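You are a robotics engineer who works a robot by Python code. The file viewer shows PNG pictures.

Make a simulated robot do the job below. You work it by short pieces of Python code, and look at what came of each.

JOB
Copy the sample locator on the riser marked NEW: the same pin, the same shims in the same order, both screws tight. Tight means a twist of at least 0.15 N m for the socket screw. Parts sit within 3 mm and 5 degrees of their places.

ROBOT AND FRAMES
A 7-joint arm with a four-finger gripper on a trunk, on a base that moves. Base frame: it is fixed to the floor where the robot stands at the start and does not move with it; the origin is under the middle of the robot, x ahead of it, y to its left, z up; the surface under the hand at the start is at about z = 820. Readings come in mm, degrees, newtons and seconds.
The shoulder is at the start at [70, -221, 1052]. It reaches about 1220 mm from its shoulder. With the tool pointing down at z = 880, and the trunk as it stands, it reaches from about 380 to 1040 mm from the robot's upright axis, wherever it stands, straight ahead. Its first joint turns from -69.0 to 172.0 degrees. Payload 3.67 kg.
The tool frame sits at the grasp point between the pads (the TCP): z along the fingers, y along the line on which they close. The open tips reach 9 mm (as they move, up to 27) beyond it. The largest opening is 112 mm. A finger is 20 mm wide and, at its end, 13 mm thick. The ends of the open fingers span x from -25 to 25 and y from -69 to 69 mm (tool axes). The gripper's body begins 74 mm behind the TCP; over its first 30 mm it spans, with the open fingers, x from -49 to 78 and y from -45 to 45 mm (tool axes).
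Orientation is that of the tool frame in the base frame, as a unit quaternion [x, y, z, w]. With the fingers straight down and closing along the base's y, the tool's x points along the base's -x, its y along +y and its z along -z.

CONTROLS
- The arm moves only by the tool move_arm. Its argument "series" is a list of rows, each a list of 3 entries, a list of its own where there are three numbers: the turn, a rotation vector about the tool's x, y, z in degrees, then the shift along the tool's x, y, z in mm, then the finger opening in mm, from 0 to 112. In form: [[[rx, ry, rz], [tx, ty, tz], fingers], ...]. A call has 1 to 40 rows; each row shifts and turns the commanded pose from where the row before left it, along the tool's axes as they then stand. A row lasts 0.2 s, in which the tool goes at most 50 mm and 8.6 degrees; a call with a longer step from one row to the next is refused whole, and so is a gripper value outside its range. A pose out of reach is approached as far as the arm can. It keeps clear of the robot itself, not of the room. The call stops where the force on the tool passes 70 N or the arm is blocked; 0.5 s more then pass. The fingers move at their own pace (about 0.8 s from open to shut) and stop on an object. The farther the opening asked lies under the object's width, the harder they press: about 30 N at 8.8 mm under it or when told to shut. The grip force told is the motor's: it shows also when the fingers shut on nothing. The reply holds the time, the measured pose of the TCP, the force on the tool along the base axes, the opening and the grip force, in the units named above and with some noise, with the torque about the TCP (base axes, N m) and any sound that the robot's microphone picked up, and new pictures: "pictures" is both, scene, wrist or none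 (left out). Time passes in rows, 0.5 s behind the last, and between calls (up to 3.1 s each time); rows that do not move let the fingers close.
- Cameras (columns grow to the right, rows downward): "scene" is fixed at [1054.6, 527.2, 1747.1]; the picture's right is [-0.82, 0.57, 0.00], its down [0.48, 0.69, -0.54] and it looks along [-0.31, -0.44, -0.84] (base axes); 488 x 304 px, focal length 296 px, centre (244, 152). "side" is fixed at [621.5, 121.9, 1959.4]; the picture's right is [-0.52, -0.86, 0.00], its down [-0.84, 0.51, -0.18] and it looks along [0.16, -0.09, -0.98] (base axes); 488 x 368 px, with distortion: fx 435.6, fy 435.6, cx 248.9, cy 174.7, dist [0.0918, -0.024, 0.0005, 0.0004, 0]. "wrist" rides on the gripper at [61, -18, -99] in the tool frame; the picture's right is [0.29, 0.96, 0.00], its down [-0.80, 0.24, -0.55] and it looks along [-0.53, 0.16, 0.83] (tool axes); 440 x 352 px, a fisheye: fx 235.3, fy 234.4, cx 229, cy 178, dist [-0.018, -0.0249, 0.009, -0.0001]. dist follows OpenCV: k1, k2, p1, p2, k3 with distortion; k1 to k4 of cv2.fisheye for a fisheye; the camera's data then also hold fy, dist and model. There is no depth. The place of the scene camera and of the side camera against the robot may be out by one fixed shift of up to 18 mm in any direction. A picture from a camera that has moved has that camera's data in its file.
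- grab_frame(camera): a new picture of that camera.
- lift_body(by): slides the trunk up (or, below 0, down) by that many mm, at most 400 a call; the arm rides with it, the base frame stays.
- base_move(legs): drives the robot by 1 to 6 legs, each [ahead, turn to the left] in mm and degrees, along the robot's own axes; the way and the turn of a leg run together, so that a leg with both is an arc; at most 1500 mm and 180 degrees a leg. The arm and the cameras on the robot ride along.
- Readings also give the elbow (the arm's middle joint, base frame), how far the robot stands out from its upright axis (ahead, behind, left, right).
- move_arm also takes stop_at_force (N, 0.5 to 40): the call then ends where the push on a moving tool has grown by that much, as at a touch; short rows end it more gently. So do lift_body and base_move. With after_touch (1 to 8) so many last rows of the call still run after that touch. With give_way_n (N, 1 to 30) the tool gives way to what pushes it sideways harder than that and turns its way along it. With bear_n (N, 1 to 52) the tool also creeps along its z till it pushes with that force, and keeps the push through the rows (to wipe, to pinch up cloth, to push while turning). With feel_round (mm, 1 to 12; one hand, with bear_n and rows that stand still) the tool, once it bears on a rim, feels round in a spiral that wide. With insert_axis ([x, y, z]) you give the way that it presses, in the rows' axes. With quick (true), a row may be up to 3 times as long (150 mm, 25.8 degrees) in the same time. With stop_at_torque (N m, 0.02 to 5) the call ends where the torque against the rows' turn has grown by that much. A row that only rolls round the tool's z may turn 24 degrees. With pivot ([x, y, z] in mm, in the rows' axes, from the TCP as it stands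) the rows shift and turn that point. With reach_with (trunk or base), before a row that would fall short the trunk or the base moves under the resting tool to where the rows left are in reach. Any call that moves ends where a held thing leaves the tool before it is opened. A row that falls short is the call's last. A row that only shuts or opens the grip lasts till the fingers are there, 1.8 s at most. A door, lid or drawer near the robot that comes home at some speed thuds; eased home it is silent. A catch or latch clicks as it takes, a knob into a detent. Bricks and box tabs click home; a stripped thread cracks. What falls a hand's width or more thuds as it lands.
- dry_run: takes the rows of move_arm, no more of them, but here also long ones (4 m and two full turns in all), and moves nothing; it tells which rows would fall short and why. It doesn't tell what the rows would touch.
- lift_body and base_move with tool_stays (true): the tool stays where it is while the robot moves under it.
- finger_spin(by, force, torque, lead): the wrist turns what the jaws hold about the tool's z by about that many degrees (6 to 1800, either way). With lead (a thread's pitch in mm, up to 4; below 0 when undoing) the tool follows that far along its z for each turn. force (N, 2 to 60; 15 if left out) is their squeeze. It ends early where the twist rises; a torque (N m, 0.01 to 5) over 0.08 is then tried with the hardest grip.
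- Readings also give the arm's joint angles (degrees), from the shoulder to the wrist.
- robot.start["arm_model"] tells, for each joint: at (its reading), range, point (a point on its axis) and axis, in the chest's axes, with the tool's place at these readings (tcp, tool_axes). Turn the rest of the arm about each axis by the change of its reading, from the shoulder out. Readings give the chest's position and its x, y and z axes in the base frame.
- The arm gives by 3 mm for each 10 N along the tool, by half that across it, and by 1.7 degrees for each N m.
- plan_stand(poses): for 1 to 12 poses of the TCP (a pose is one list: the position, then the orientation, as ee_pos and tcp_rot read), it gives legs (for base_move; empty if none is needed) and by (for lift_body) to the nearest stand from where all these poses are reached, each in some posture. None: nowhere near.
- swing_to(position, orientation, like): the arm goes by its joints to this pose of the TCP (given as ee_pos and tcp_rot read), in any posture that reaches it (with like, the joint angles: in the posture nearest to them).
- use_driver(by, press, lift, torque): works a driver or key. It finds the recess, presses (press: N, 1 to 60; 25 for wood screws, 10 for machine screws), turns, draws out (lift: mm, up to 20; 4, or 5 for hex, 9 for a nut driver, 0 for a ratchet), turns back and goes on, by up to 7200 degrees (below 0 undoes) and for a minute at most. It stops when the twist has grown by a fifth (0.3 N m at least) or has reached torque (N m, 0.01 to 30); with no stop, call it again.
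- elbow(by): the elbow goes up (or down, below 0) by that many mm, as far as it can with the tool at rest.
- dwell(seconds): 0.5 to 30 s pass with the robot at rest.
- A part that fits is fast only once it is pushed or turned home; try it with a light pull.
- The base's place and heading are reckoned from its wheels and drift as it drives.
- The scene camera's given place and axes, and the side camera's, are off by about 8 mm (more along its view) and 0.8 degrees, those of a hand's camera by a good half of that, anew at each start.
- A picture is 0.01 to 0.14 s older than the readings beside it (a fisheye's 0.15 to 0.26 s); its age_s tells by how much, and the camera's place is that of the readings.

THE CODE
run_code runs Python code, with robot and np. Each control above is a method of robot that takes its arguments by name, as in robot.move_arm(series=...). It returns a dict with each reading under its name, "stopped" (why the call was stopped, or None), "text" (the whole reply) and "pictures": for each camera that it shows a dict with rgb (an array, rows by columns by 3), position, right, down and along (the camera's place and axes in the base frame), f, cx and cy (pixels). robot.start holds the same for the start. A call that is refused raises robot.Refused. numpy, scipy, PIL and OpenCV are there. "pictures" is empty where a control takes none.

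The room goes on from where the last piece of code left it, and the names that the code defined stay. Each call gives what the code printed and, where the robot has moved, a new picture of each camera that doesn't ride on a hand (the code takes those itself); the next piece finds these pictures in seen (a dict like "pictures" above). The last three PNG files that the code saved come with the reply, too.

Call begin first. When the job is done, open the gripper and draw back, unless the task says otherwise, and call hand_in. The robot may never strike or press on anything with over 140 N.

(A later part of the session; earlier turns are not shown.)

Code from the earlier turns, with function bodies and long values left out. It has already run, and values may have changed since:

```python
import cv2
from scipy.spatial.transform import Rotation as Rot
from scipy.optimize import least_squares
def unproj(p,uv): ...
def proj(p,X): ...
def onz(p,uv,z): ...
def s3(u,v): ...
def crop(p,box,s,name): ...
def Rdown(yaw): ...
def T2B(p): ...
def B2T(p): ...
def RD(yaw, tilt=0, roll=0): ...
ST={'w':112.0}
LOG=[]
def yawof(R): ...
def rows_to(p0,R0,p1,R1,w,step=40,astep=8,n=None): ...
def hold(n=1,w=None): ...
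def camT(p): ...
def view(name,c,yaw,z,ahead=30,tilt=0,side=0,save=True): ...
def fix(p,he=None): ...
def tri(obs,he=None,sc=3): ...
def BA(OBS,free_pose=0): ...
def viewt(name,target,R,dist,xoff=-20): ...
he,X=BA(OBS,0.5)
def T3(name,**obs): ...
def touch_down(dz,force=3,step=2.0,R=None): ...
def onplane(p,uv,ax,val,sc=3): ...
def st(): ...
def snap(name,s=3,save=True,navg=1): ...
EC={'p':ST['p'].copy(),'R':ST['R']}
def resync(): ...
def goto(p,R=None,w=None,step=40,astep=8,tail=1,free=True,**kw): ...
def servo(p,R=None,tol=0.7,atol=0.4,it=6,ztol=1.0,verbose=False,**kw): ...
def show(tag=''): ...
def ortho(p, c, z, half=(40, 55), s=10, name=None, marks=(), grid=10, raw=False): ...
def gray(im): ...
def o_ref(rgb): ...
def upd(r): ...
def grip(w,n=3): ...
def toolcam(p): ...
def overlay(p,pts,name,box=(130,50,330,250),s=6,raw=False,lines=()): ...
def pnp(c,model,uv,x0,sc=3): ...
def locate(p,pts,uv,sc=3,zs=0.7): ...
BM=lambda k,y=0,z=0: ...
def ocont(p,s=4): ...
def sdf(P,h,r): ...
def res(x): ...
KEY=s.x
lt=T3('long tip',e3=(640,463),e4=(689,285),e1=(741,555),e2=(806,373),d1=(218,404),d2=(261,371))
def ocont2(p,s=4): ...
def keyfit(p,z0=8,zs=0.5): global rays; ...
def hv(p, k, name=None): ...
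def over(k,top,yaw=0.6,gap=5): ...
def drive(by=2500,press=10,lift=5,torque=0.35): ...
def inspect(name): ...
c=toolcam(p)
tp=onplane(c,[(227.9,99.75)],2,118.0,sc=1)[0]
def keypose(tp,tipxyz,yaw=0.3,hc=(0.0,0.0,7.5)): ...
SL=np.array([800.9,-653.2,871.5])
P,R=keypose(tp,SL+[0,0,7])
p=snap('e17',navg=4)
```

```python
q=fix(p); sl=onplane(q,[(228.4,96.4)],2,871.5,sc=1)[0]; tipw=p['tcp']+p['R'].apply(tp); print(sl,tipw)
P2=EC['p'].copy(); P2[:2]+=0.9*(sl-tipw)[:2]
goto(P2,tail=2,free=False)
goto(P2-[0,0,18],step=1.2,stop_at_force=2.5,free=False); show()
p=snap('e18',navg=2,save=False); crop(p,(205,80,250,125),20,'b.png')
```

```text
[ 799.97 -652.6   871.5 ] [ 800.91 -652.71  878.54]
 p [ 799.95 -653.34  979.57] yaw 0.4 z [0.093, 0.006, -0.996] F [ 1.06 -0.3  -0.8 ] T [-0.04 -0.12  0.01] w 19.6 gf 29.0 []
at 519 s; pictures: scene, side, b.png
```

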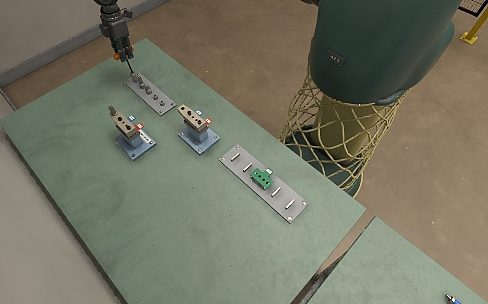

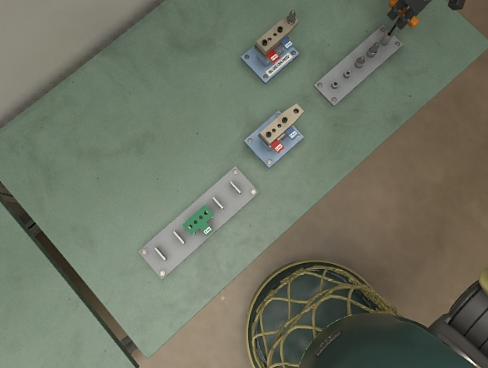

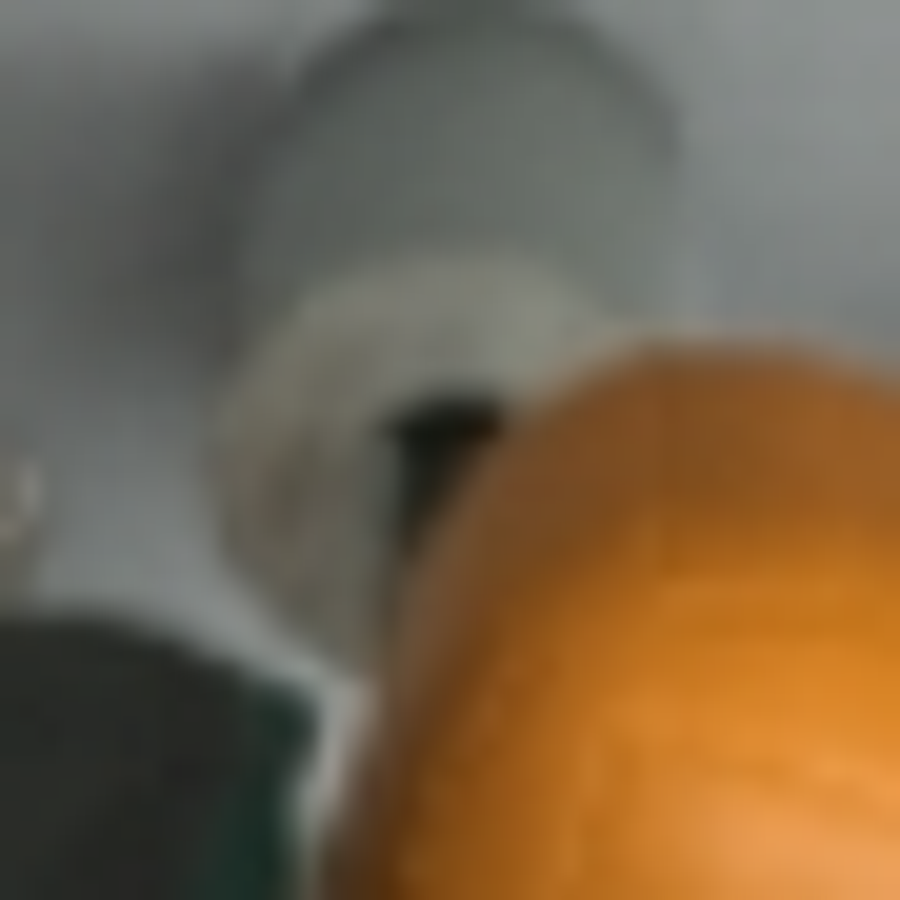

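```python
goto([P2[0]+0.7,P2[1],943],step=2,stop_at_force=4,free=False); show()
if ST['p'][2]<950:
    grip(38); show(); resync()
    goto([801.2,-653.3,946],RD(0.3),step=2,astep=2,tail=2,stop_at_force=3); servo([801.2,-653.3,946]); show()
    p=snap('e19',navg=2); keyfit(p,ST['p'][2]-938,0.5); keyfit(p,ST['p'][2]-938,50)
```

```text
p [ 801.17 -652.42  944.03] yaw 0.3 z [0.087, 0.004, -0.996] F [-1.29 -3.12  1.2 ] T [-0.19  0.06  0.  ] w 19.6 gf 29.9 []
 p [ 801.75 -651.86  943.65] yaw 0.3 z [0.094, 0.01, -0.996] F [-0.57  0.21  0.  ] T [-0.04 -0.   -0.02] w 37.5 gf 0.0 ['mean force: [0.07, -0.57, 0.11]']
 p [ 800.88 -653.32  946.43] yaw 0.5 z [0.002, -0.002, -1.0] F [ 0.04 -0.31  1.  ] T [0.   0.   0.02] w 37.5 gf 0.1 ['mean force: [-0.44, 0.52, 0.3]']
key in tool [0.63 0.21 8.42 0.02 0.23] 0.06826823137048683 0.3226543994932921
key in tool [0.67 0.19 8.32 0.03 0.22] 0.05416914901368964 0.3242240797920514
at 529 s; pictures: scene, side, e19.png
```

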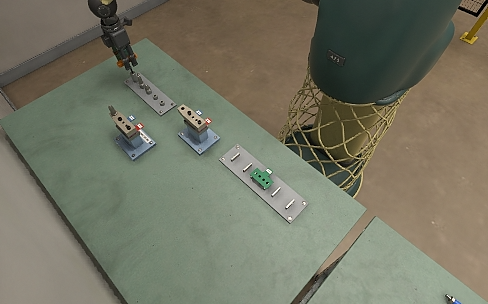

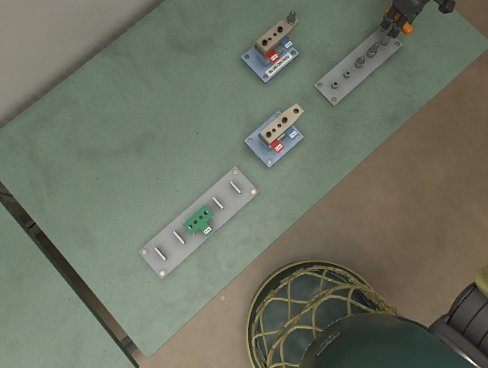

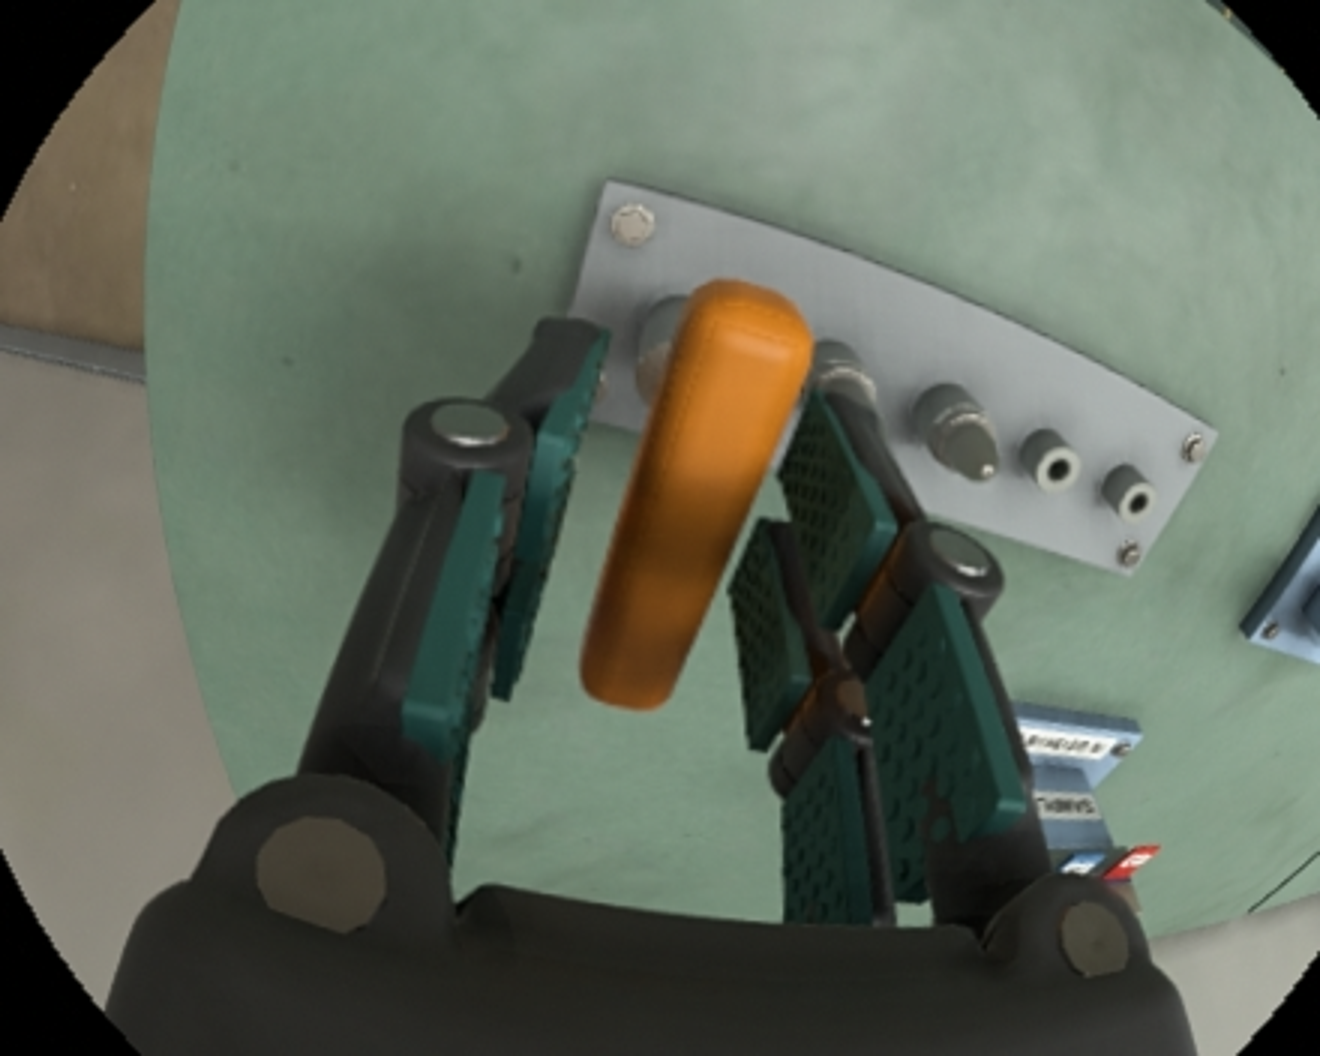

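```python
def takekey():
    grip(24); grip(0,5); show()
    goto([801.2,-653.3,1008],step=4,stop_at_force=8,tail=2,free=False); show()
    goto([801.2,-653.3,1090],step=20)
    goto([730,-480,1090],step=30,tail=2)
    p=snap('kt',navg=4,save=False); crop(p,(205,85,250,130),20,'b.png'); return p
p=takekey()
```

```text
p [ 800.88 -653.41  946.47] yaw -0.2 z [0.001, -0.002, -1.0] F [0.16 1.39 0.7 ] T [ 0.02 -0.02  0.  ] w 20.2 gf 29.4 ['mean force: [-0.13, -0.04, -0.04]']
 p [ 801.56 -652.75 1008.74] yaw -0.1 z [0.002, -0.003, -1.0] F [ 0.4   0.54 -1.5 ] T [-0.02 -0.02  0.01] w 19.7 gf 29.3 ['mean force: [-0.02, -0.29, -0.42]']
at 539 s; pictures: scene, side, b.png
```

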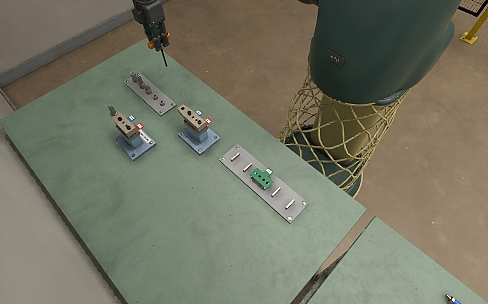

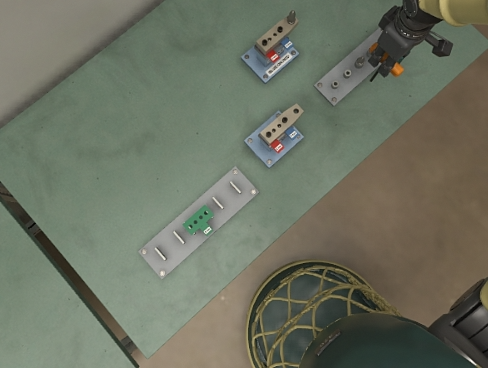

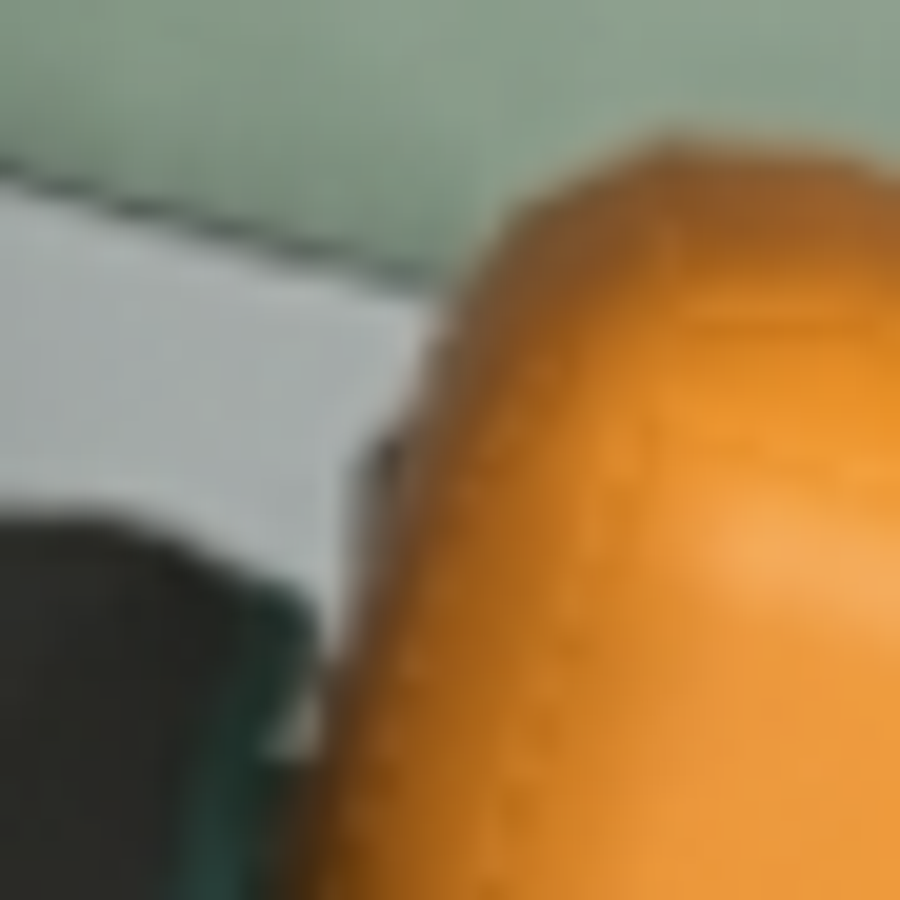

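```python
TIPT=onplane(toolcam(p),[(225.5,109.1)],2,119.2,sc=1)[0]; print(TIPT)
P,R=over(26,943.0); goto([P[0],P[1],1090],R,step=25); goto(P,R,step=5,stop_at_force=3); servo(P,R); show()
drive(press=8); p=snap('e20',navg=2)
```

```text
[ -0.23  -0.37 119.2 ]
 p [ 797.67 -221.22 1067.68] yaw 0.6 z [0.003, 0.0, -1.0] F [-0.63 -0.09 -0.3 ] T [ 0.04  0.   -0.05] w 19.7 gf 30.1 ['mean force: [-0.15, 0.39, -0.6]']
t=578 p [ 799.37 -220.92 1056.74] yaw 19.6 z [0.013, 0.005, -1.0] F [ 0.15  0.28 -0.1 ] T [0.02 0.02 0.02] w 20.1 gf 29.2 ['turned: 129.0', 'stopped: the twist has grown']
screw in tool [  2.9    0.49 118.47]
at 578 s; pictures: scene, side, e20.png
```

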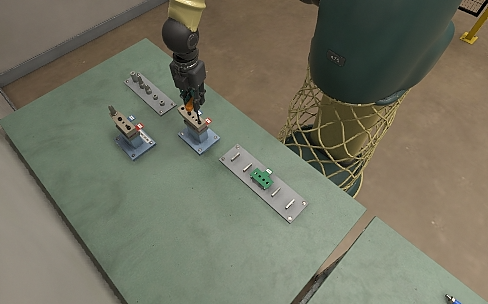

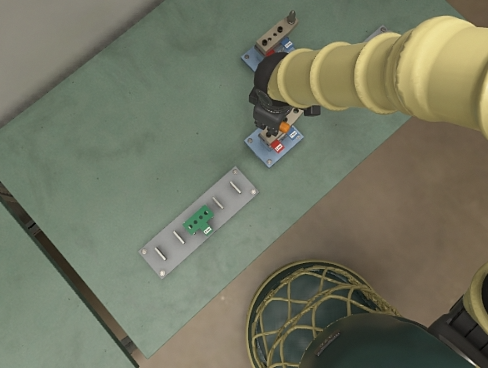

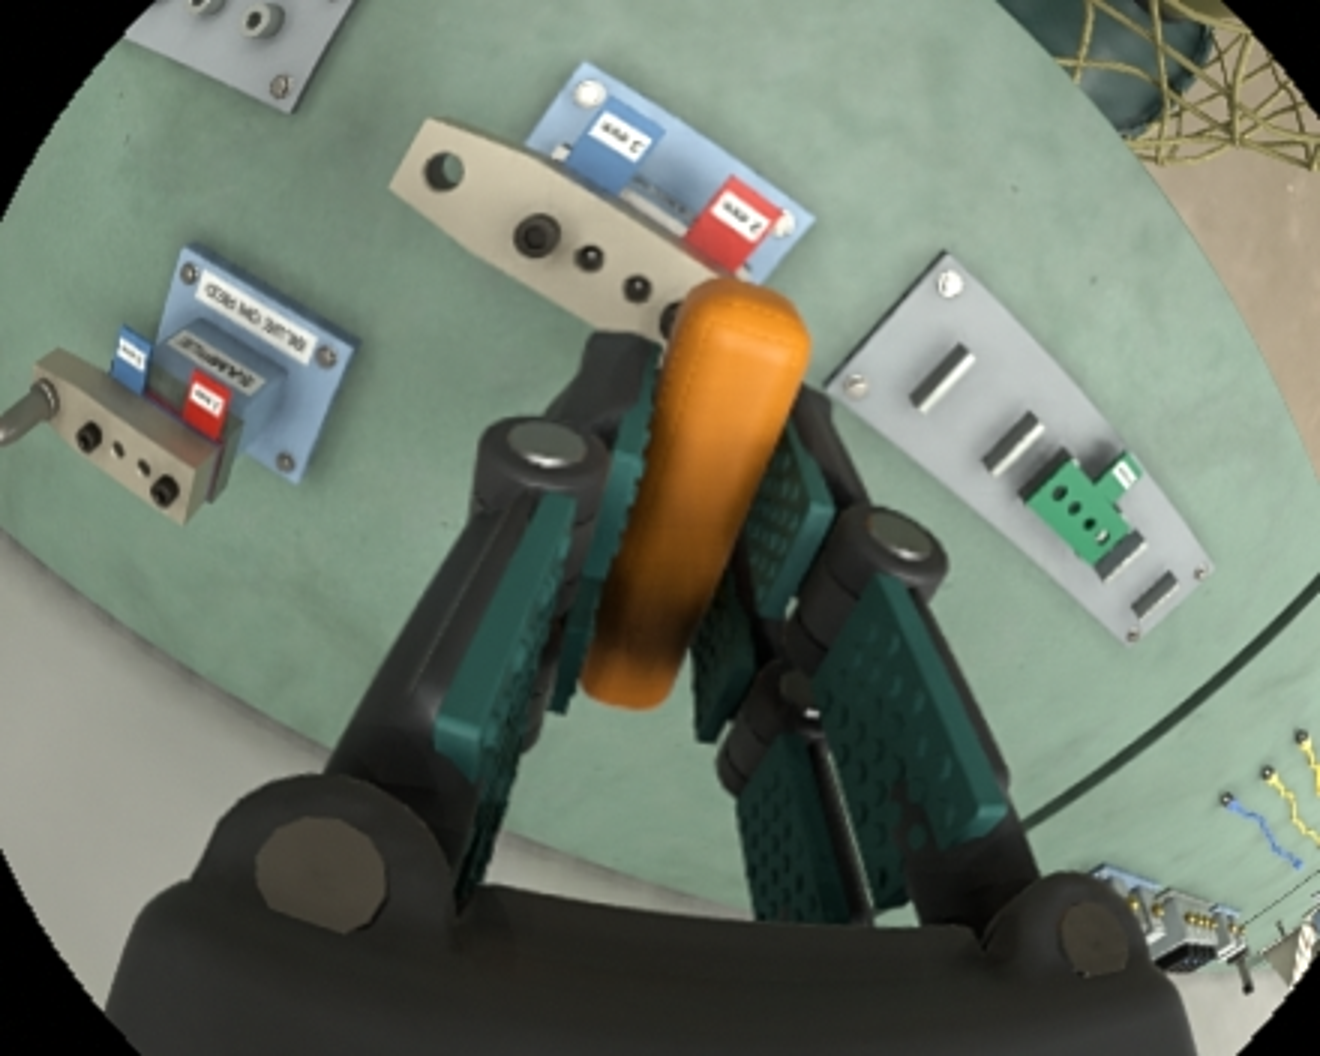

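```python
def check_twist(target=0.3,maxdeg=30,step=2.0):
    tot=0; hist=[]
    while tot<maxdeg:
        r=upd(robot.move_arm(series=[[[0,0,step],[0,0,0],0]]+hold(2,0))); tot+=step
        ts=[ST['tq'][2]]
        for i in range(2): ts.append(robot.dwell(seconds=0.5)['ft_torque'][2])
        print('%.0f'%tot,'yaw %.1f'%yawof(ST['R']),'Tz',np.round(ts,2),'F',ST['f'],'w',r['width'],[l for l in r['text'].split('\n') if 'sound' in l or 'heard' in l])
        if np.mean(ts)>=target or r['stopped']: break
    return tot
tot=check_twist()
```

```text
2 yaw 17.6 Tz [0.05 0.07 0.06] F [-0.86 -0.25  0.2 ] w 20.1 []
4 yaw 16.4 Tz [0.34 0.28 0.22] F [-1.52 -1.04  1.  ] w 20.1 []
6 yaw 14.1 Tz [0.38 0.32 0.25] F [0.55 1.32 1.5 ] w 20.1 []
at 583 s; pictures: scene, side
```

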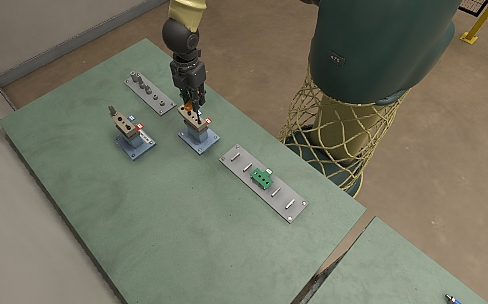

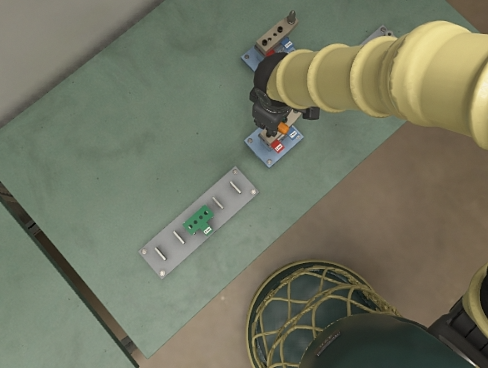

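```python
tot=check_twist(target=0.36,maxdeg=4)
upd(robot.move_arm(series=[[[0,0,-2],[0,0,0],0]]+hold(3,0))); show(); resync()
p=inspect('e21')
```

```text
2 yaw 11.9 Tz [0.32 0.25 0.21] F [ 0.27  1.47 -0.7 ] w 20.1 []
4 yaw 9.9 Tz [0.34 0.29 0.26] F [-1.66 -0.71  2.  ] w 20.1 []
 p [ 798.49 -220.38 1055.68] yaw 11.3 z [0.015, 0.001, -1.0] F [-0.98 -0.33  0.9 ] T [-0.01  0.15  0.05] w 20.1 gf 29.6 ['mean force: [-0.11, -0.88, 0.07]']
STOPPED stopped in row 2: the force on the tool changed by as much as was asked; the commanded pose now lies on the row's line, as far along as the tool got []
 p [ 798.35 -219.83 1056.29] yaw 11.3 z [0.016, 0.001, -1.0] F [ 0.25  0.26 -1.  ] T [0.05 0.05 0.01] w 20.1 gf 30.7 ["stopped in row 2: the force on the tool changed by as much as was asked; the commanded pose now lies on the row's line, as far along as the tool got"]
STOPPED stopped in row 7: the held thing left the tool; the commanded pose is now the measured one []
STOPPED stopped in row 1: the force on the tool changed by as much as was asked; the commanded pose now lies on the row's line, as far along as the tool got []
at 591 s; pictures: scene, side, a.png, b.png
```

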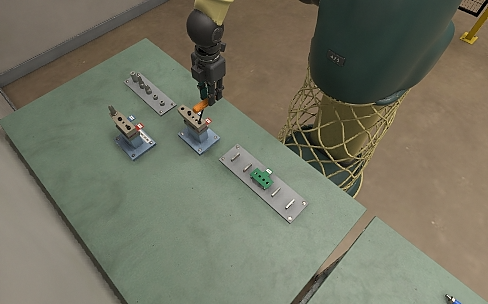

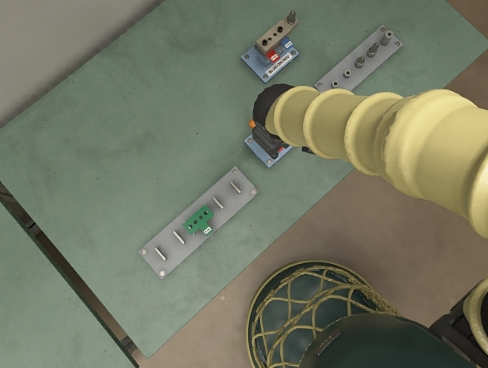

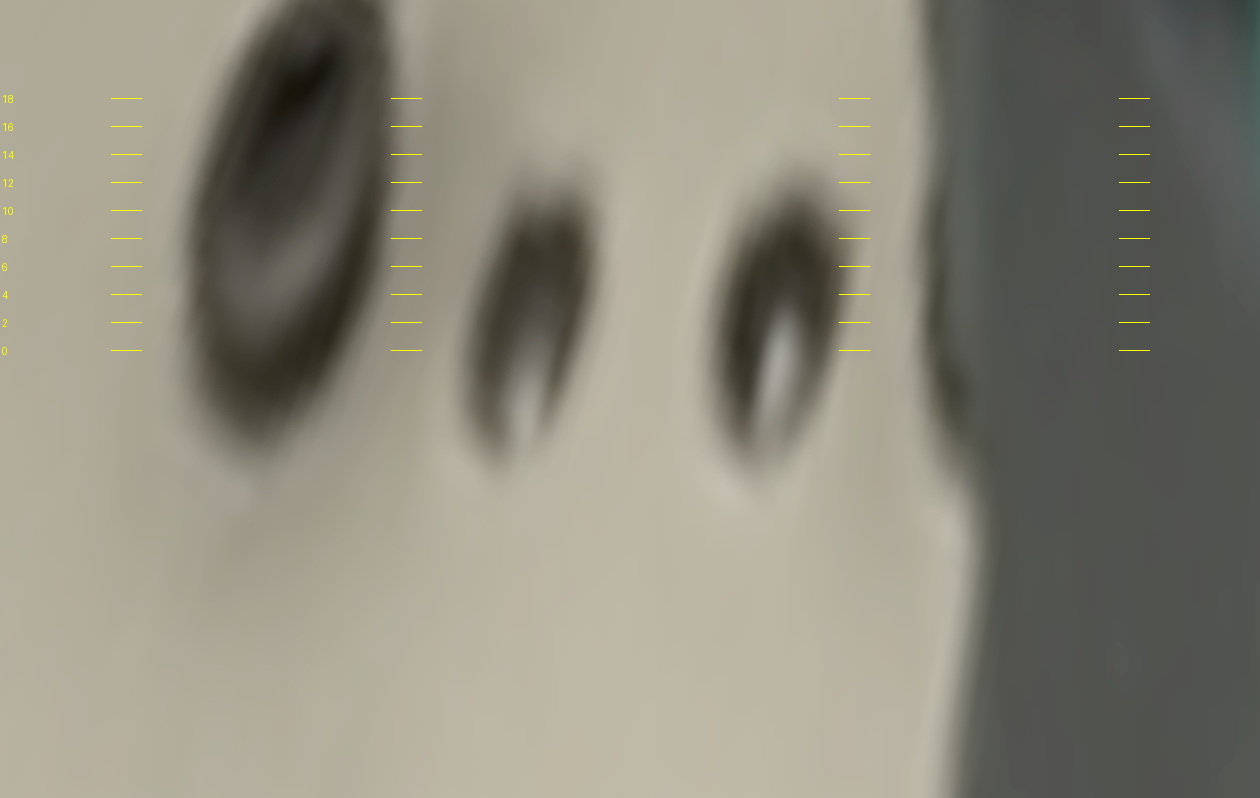

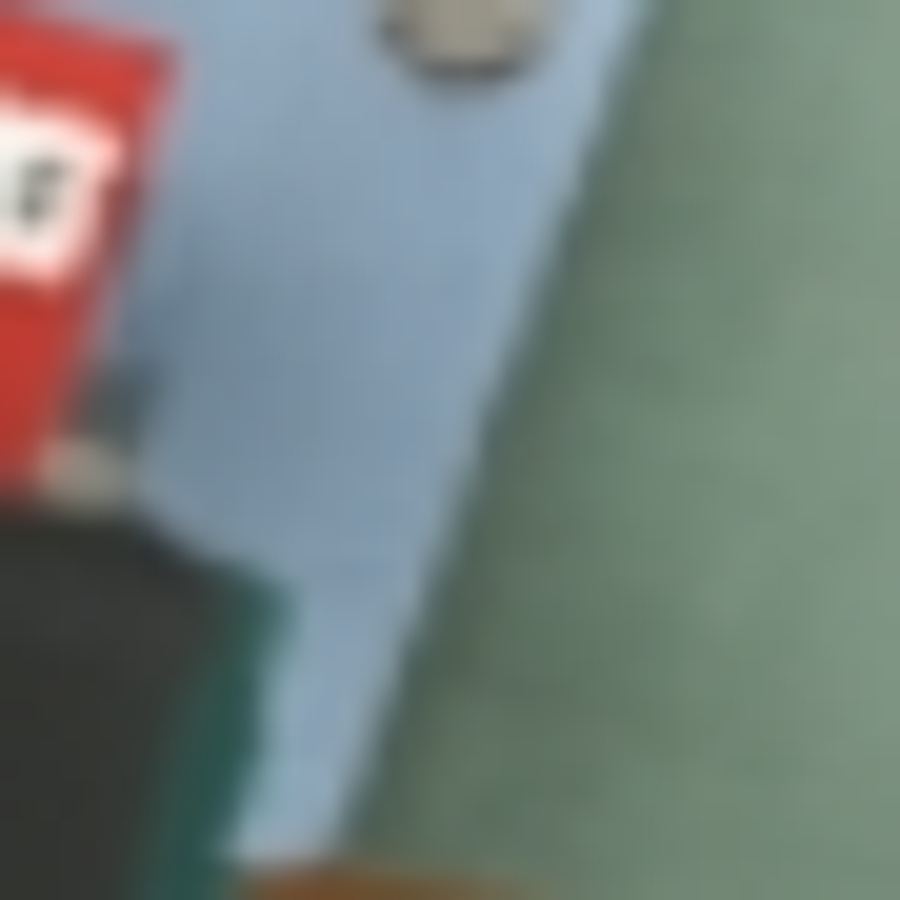

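```python
for l in LOG[-4:]: print(l['text'].replace('\n',' | ')); print()
show(); p=snap('m1',navg=3)
crop(seen['scene'],(160,70,250,160),11,'a.png'); crop(seen['side'],(225,85,315,175),11,'b.png')
```

```text
t: 587.9 | ee_pos: [825.2, -71.3, 1055.6] | tcp_rot: [-0.189, 0.982, 0.0, 0.007] | ft_force: [-0.9, -0.5, 0.9] | mean force: [-0.11, -0.88, 0.07] | ft_torque: [-0.04, 0.15, 0.05] | width: 20.1 | gripper_force: 29.6 | joint angles: [155.4, 1.3, 1.0, 125.6, -3.3, -29.1, -8.0] | elbow: [561.6, -131.9, 1674.3] | joints allow a turn about the tool's z of: [80.0, -220.0] | trunk travel left (down, up): [-666.0, 174.0] | robot x, y, heading: [199.6, 37.7, 10.5] | stands out: [647.0, 280.0, 300.0, 300.0] | chest position: [201.7, 37.2, 1218.3] | chest axes: [[0.9833, 0.1817, 0.0002], [-0.1817, 0.9833, 0.0003], [-0.0001, -0.0003, 1.0]]

t: 588.9 | ee_pos: [825.0, -69.8, 1056.2] | tcp_rot: [-0.189, 0.982, 0.0, 0.008] | ft_force: [0.2, 0.3, -1.0] | ft_torque: [0.04, 0.06, 0.01] | width: 20.1 | gripper_force: 30.7 | joint angles: [155.5, 1.4, 1.0, 125.7, -3.3, -29.0, -8.1] | elbow: [557.6, -134.1, 1676.7] | joints allow a turn about the tool's z of: [80.0, -220.0] | trunk travel left (down, up): [-666.0, 174.0] | robot x, y, heading: [199.6, 37.7, 10.5] | stands out: [647.0, 280.0, 300.0, 300.0] | chest position: [202.1, 37.4, 1218.3] | chest axes: [[0.9833, 0.1818, -0.0002], [-0.1818, 0.9833, 0.0002], [0.0003, -0.0002, 1.0]] | stopped in row 2: the force on the tool changed by as much as was asked; the commanded pose now lies on the row's line, as far along as the tool got

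t: 590.5 | ee_pos: [775.5, -46.9, 1074.3] | tcp_rot: [-0.113, 0.993, -0.02, 0.013] | ft_force: [-1.0, -7.4, 9.4] | ft_torque: [-0.11, 0.26, -0.72] | width: 21.8 | gripper_force: 30.0 | joint angles: [160.7, -5.0, 3.4, 131.1, 2.2, -28.2, 0.4] | elbow: [503.3, -82.5, 1693.9] | joints allow a turn about the tool's z of: [50.0, -240.0] | trunk travel left (down, up): [-666.0, 174.0] | robot x, y, heading: [199.4, 37.6, 10.4] | stands out: [601.0, 280.0, 300.0, 300.0] | chest position: [202.9, 35.6, 1218.1] | chest axes: [[0.9835, 0.1812, 0.0002], [-0.1812, 0.9834, 0.0017], [0.0002, -0.0017, 1.0]] | stopped in row 7: the held thing left the tool; the commanded pose is now the measured one

t: 591.2 | ee_pos: [777.2, -47.2, 1075.0] | tcp_rot: [-0.112, 0.993, -0.02, 0.01] | ft_force: [0.8, -5.1, 3.7] | ft_torque: [-0.08, 0.19, -0.55] | width: 21.2 | gripper_force: 29.9 | joint angles: [160.6, -4.9, 3.3, 130.7, 2.1, -28.9, 0.3] | elbow: [505.4, -85.0, 1692.9] | joints allow a turn about the tool's z of: [50.0, -240.0] | trunk travel left (down, up): [-666.0, 174.0] | robot x, y, heading: [199.7, 37.7, 10.4] | stands out: [603.0, 280.0, 300.0, 300.0] | chest position: [202.3, 38.1, 1218.1] | chest axes: [[0.9836, 0.1802, 0.0], [-0.1802, 0.9836, 0.0007], [0.0001, -0.0007, 1.0]] | stopped in row 1: the force on the tool changed by as much as was asked; the commanded pose now lies on the row's line, as far along as the tool got

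 p [ 756.13 -187.77 1074.78] yaw 2.4 z [0.017, -0.041, -0.999] F [-0.14 -5.16  3.7 ] T [-0.04  0.2  -0.55] w 21.2 gf 29.9 ["stopped in row 1: the force on the tool changed by as much as was asked; the commanded pose now lies on the row's line, as far along as the tool got"]
at 591 s; pictures: m1.png, a.png, b.png
```

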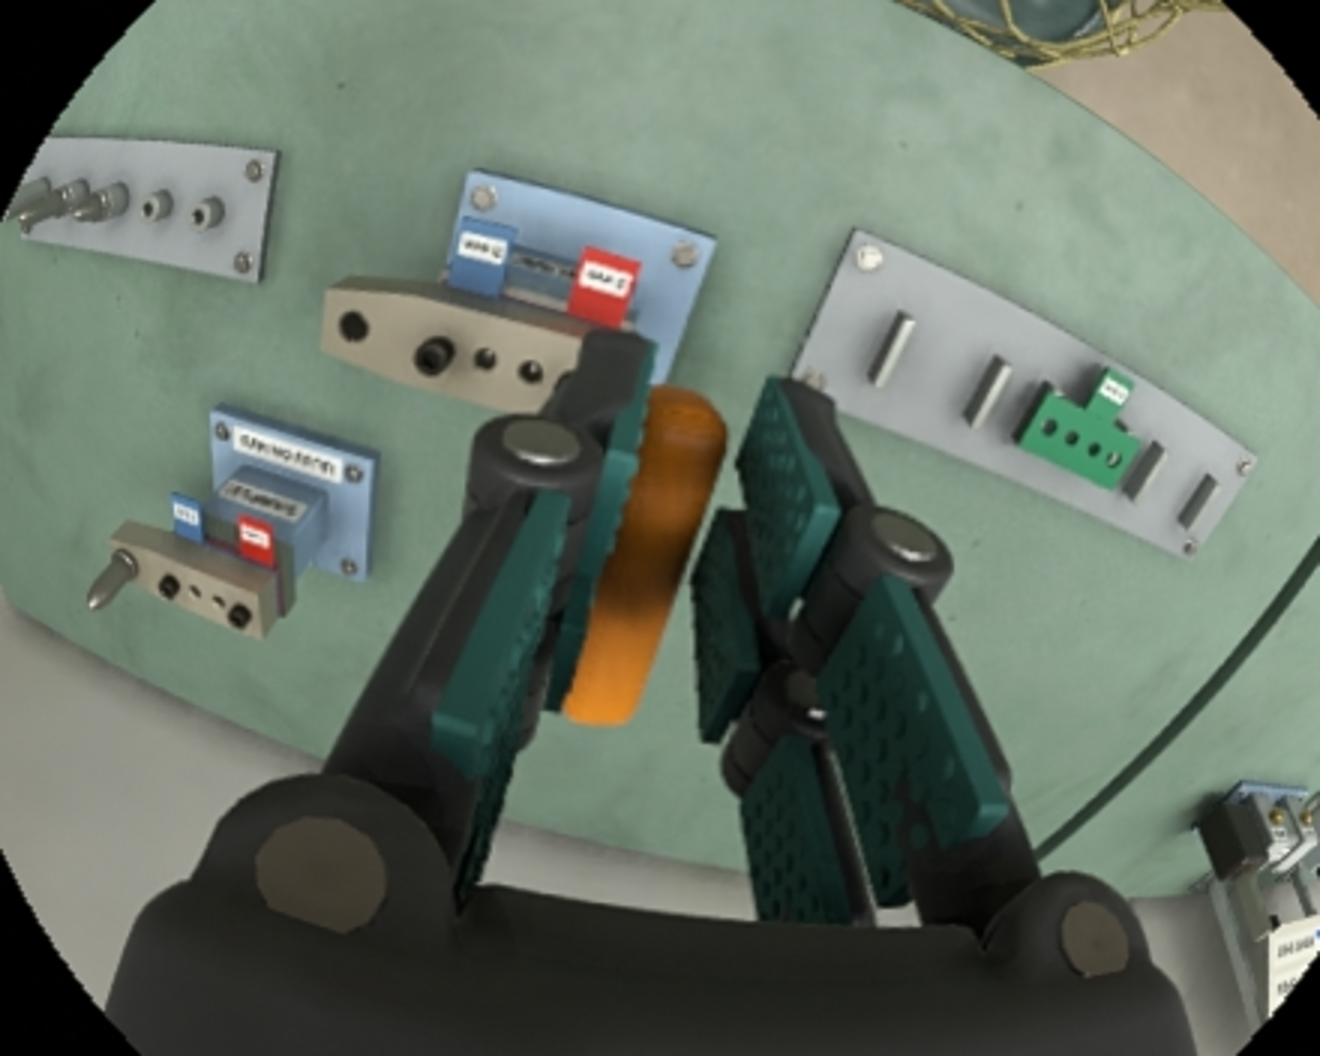

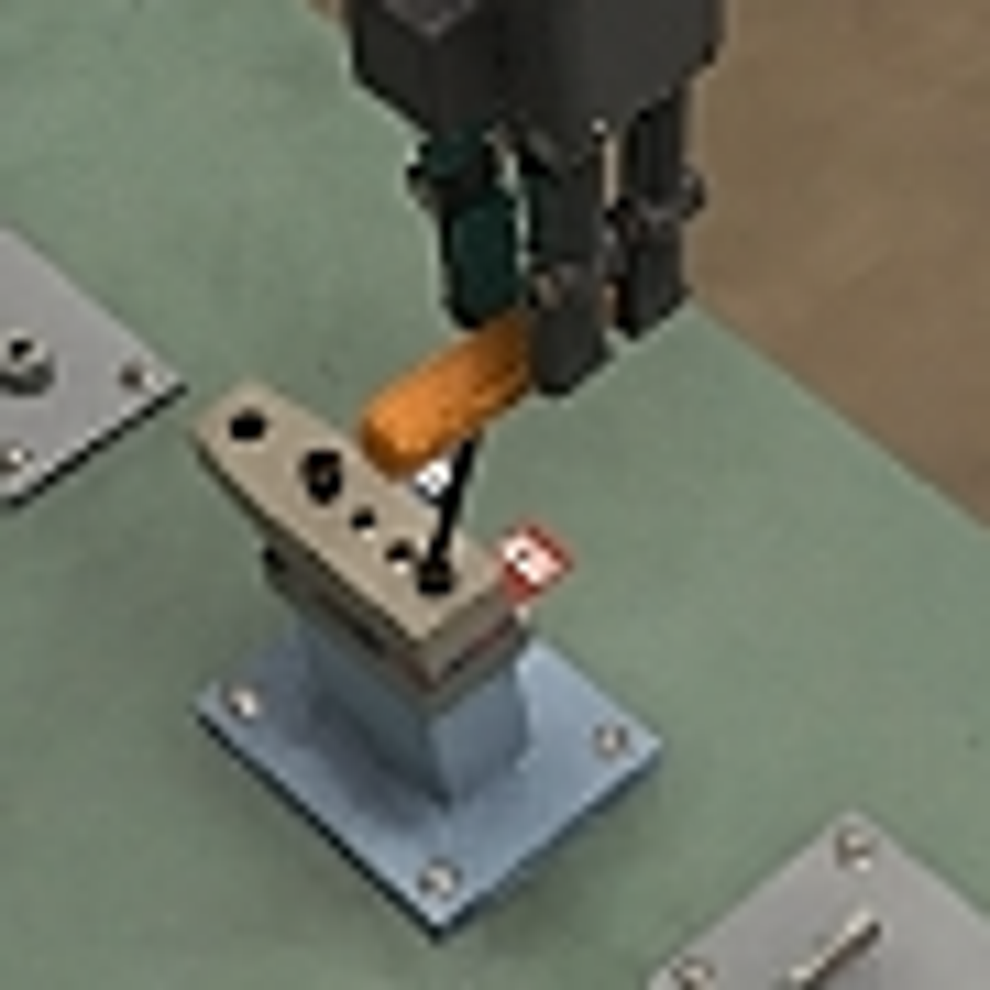

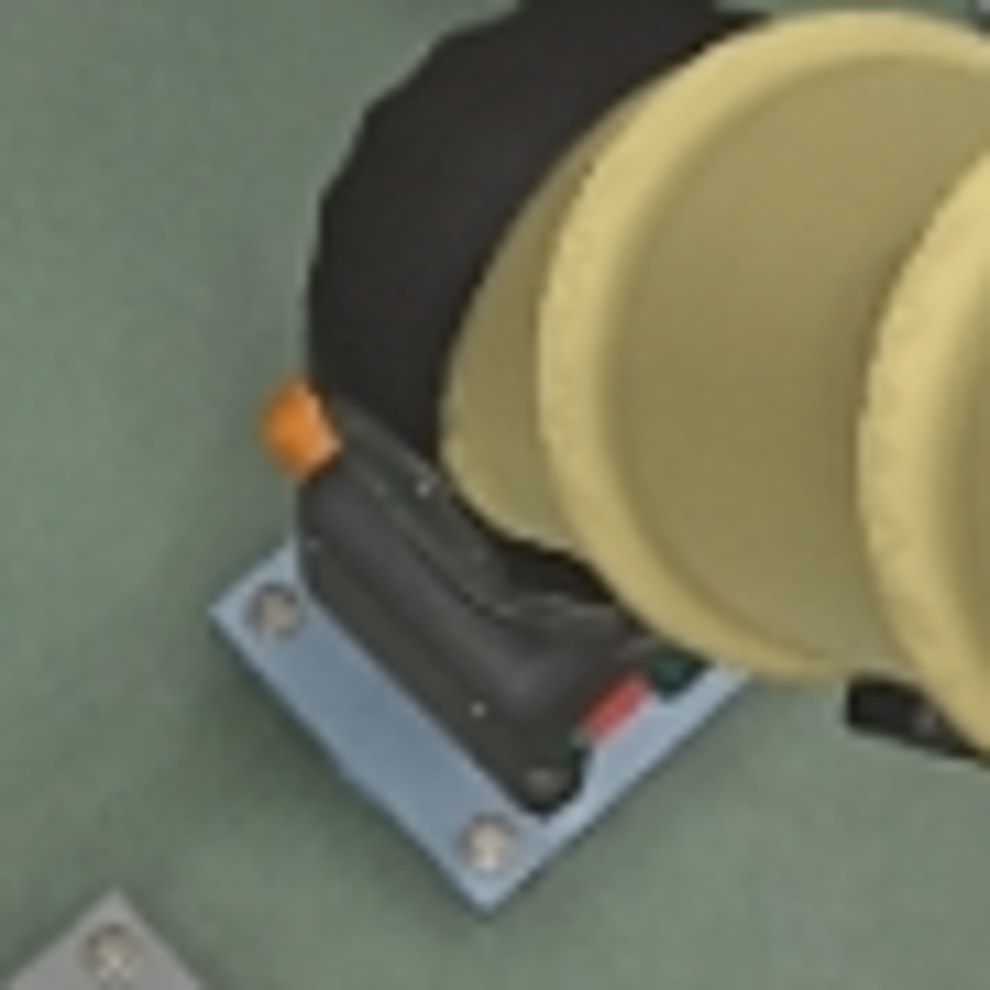

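```python
def ocont3(p,seed,s=4):
    im=cv2.resize(p['rgb'],None,fx=s,fy=s,interpolation=cv2.INTER_CUBIC).astype(float)
    m=((im[:,:,0]>im[:,:,1]*1.16+1)&(im[:,:,1]>im[:,:,2]*1.25)).astype(np.uint8)
    m=cv2.morphologyEx(m,cv2.MORPH_OPEN,np.ones((7,7)))
    cs,_=cv2.findContours(m,cv2.RETR_EXTERNAL,cv2.CHAIN_APPROX_NONE)
    c=[c for c in cs if cv2.pointPolygonTest(c,(seed[0]*s,seed[1]*s),False)>0][0][:,0,:].astype(float)
    return ((c+.5)/s-.5)[::6]
cc=ocont3(p,(205,228)); 
# keep the free outline only (right of the left finger's edge)
edge=lambda v:np.interp(v,[128,160,200,236,245],[219,211.5,199,190,180])
cc=cc[(cc[:,0]>edge(cc[:,1])+1.5)|(cc[:,1]>238)]
q=fix(p); o=q['position']; d=unproj(q,cc)
SOCK=np.array([798.0,-220.8,937.5])
def kres(x):
    R=Rot.from_rotvec(x[:3],degrees=True); cen=SOCK+x[3:6]+R.apply([0,0,111.0])
    t0=((cen-o)*d).sum(1); Pp=o+d[:,None,:]*(t0[:,None]+np.linspace(-45,45,181))[:,:,None]
    return np.r_[sdf((Pp-cen)@R.as_matrix(),KEY[3:6],KEY[6]).min(1),x[3:6]/np.array([1,1,2.])*1.5]
s=least_squares(kres,[-15,-10,5,0,0,0],loss='soft_l1',f_scale=0.5); print(s.x,s.fun[:-3].std())
RK=Rot.from_rotvec(s.x[:3],degrees=True); cen=SOCK+s.x[3:6]+RK.apply([0,0,111.0]); print('centre',cen,'axis',RK.apply([0,0,1]),'handle',RK.apply([1,0,0]))
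Rt=p['R']; print('in tool: centre',Rt.inv().apply(cen-p['tcp']),'shaft',Rt.inv().apply(RK.apply([0,0,-1])),'handle',Rt.inv().apply(RK.apply([-1,0,0])))
cor=lambda a,b,c_:cen+RK.apply([a*41.7,b*9.4,c_*10.4])
L=[[cor(1,1,1),cor(-1,1,1),cor(-1,-1,1),cor(1,-1,1),cor(1,1,1)],[cor(1,1,-1),cor(-1,1,-1),cor(-1,-1,-1),cor(1,-1,-1),cor(1,1,-1)],[cen,SOCK]]
overlay(p,[cen,SOCK],'a.png',box=(150,90,310,260),s=6,lines=[np.array(l) for l in L])
for a in (-1,1):
  for b in (-1,1): print(a,b,Rt.inv().apply(cor(a,b,1)-p['tcp']),Rt.inv().apply(cor(a,b,-1)-p['tcp']))
```

```text
[-16.35  -5.84   2.69   0.06   0.05   2.21] 0.1750589579930096
centre [ 786.19 -189.83 1045.65] axis [-0.11  0.28  0.95] handle [0.99 0.06 0.09]
in tool: centre [-28.92  -2.37  29.5 ] shaft [-0.08 -0.24  0.97] handle [ 1.   -0.01  0.08]
-1 -1 [13.53 -9.55 20.44] [ 11.87 -14.59  40.55]
-1 1 [13.42  8.69 25.  ] [11.76  3.65 45.12]
1 -1 [-69.61  -8.39  13.88] [-71.27 -13.43  33.99]
1 1 [-69.71   9.85  18.44] [-71.37   4.81  38.55]
at 591 s; pictures: a.png
```

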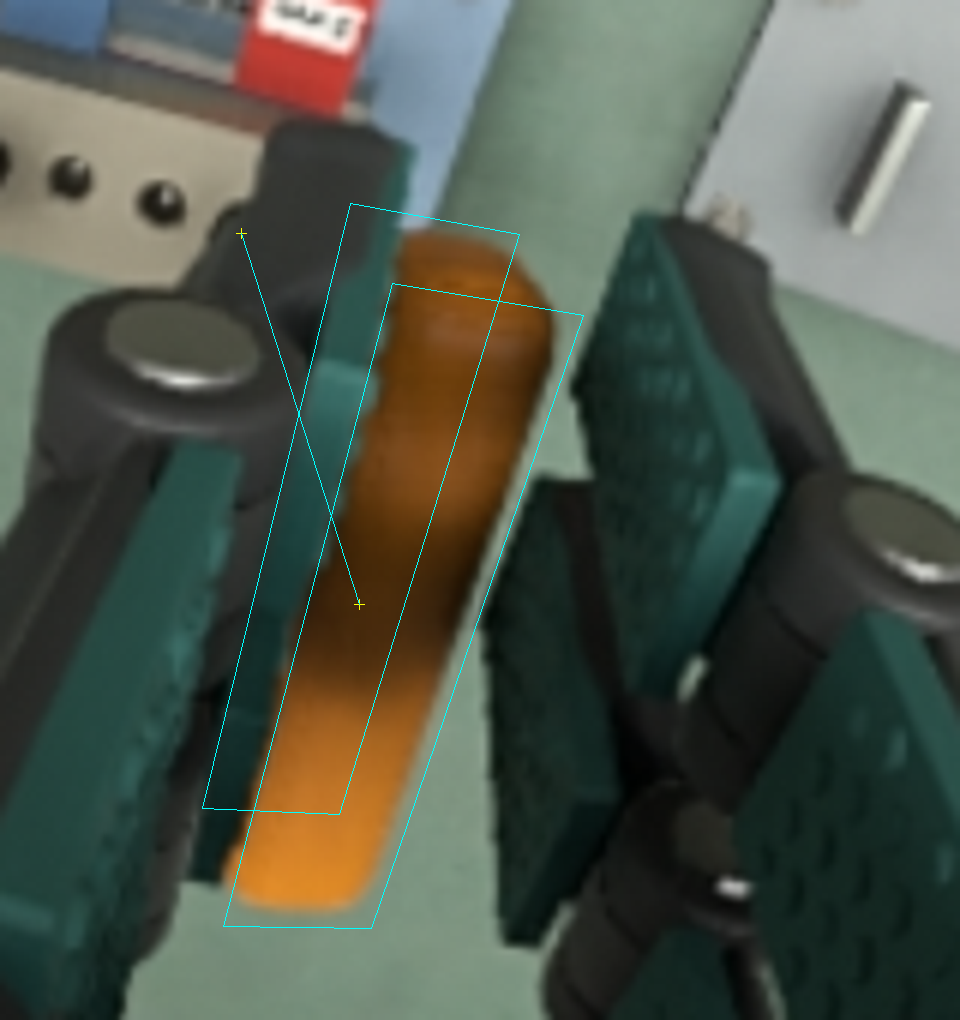

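```python
S0=SOCK+s.x[3:6]; RK0=RK; Rt0=ST['R']; Pt0=ST['p'].copy()
Rrel0=RK0.inv()*Rt0
Ct=np.array([-15,-10.6,27.0]); Ck=RK0.inv().apply(Pt0+Rt0.apply(Ct)-S0)
yk=Rrel0.apply([0,1,0]); rv=np.cross(yk,[0,1,0]); rv=rv/np.linalg.norm(rv)*np.arccos(yk[1]); print('roll',np.degrees(rv),Ck)
RK1=Rot.from_euler('z',6,degrees=True); rvk=(RK1*RK0.inv()).as_rotvec()
def recpose(f,push=1.5):
    Rk=Rot.from_rotvec(rvk*f)*RK0; R=Rk*Rot.from_rotvec(rv*f)*Rrel0
    return S0+Rk.apply(Ck)-R.apply(Ct)-[0,0,push*min(1,f*4)],R
for f in (0,.5,1): P,R=recpose(f); print(f,P,R.apply([0,0,1]),yawof(R))
resync()
def rec(fs):
    for f in fs:
        P,R=recpose(f); r=goto(P,R,w=0,step=1.5,astep=1,tail=2,free=False); show('%.2f'%f)
        if r['stopped'] or r['width']<18 or np.linalg.norm(ST['f'])>25: break
rec([0.1,0.2,0.3,0.4])
p=snap('m2',navg=2)
```

```text
roll [-14.03   0.     0.86] [-14.35  -8.98 112.72]
0 [ 756.13 -187.77 1074.78] [ 0.02 -0.04 -1.  ] 2.407634987331941
0.5 [ 763.28 -204.79 1077.54] [-0.03 -0.02 -1.  ] 4.066062412837125
1 [ 770.92 -221.98 1079.04] [-0.08 -0.01 -1.  ] 6.000000000000001
0.10 p [ 757.51 -190.42 1075.42] yaw 3.7 z [0.008, -0.035, -0.999] F [-5.08 -1.09 10.7 ] T [ 0.01  0.34 -0.29] w 21.2 gf 30.2 ['mean force: [-3.21, -1.25, 5.99]']
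0.20 p [ 758.56 -193.23 1077.23] yaw 4.4 z [-0.001, -0.025, -1.0] F [-4.05  1.77  8.4 ] T [ 0.15  0.25 -0.06] w 21.2 gf 30.1 ['mean force: [-4.26, 1.57, 7.64]']
0.30 p [ 759.95 -196.4  1077.94] yaw 4.7 z [-0.003, -0.018, -1.0] F [-6.3   2.79 10.5 ] T [ 0.17  0.3  -0.09] w 21.2 gf 29.3 ['mean force: [-5.12, 2.37, 9.48]']
0.40 p [ 761.2  -199.35 1079.48] yaw 5.1 z [-0.015, -0.017, -1.0] F [-4.54  1.86 11.8 ] T [ 0.16  0.2  -0.09] w 21.0 gf 30.1 ['mean force: [-5.04, 2.07, 11.34]']
at 596 s; pictures: scene, side, m2.png
```

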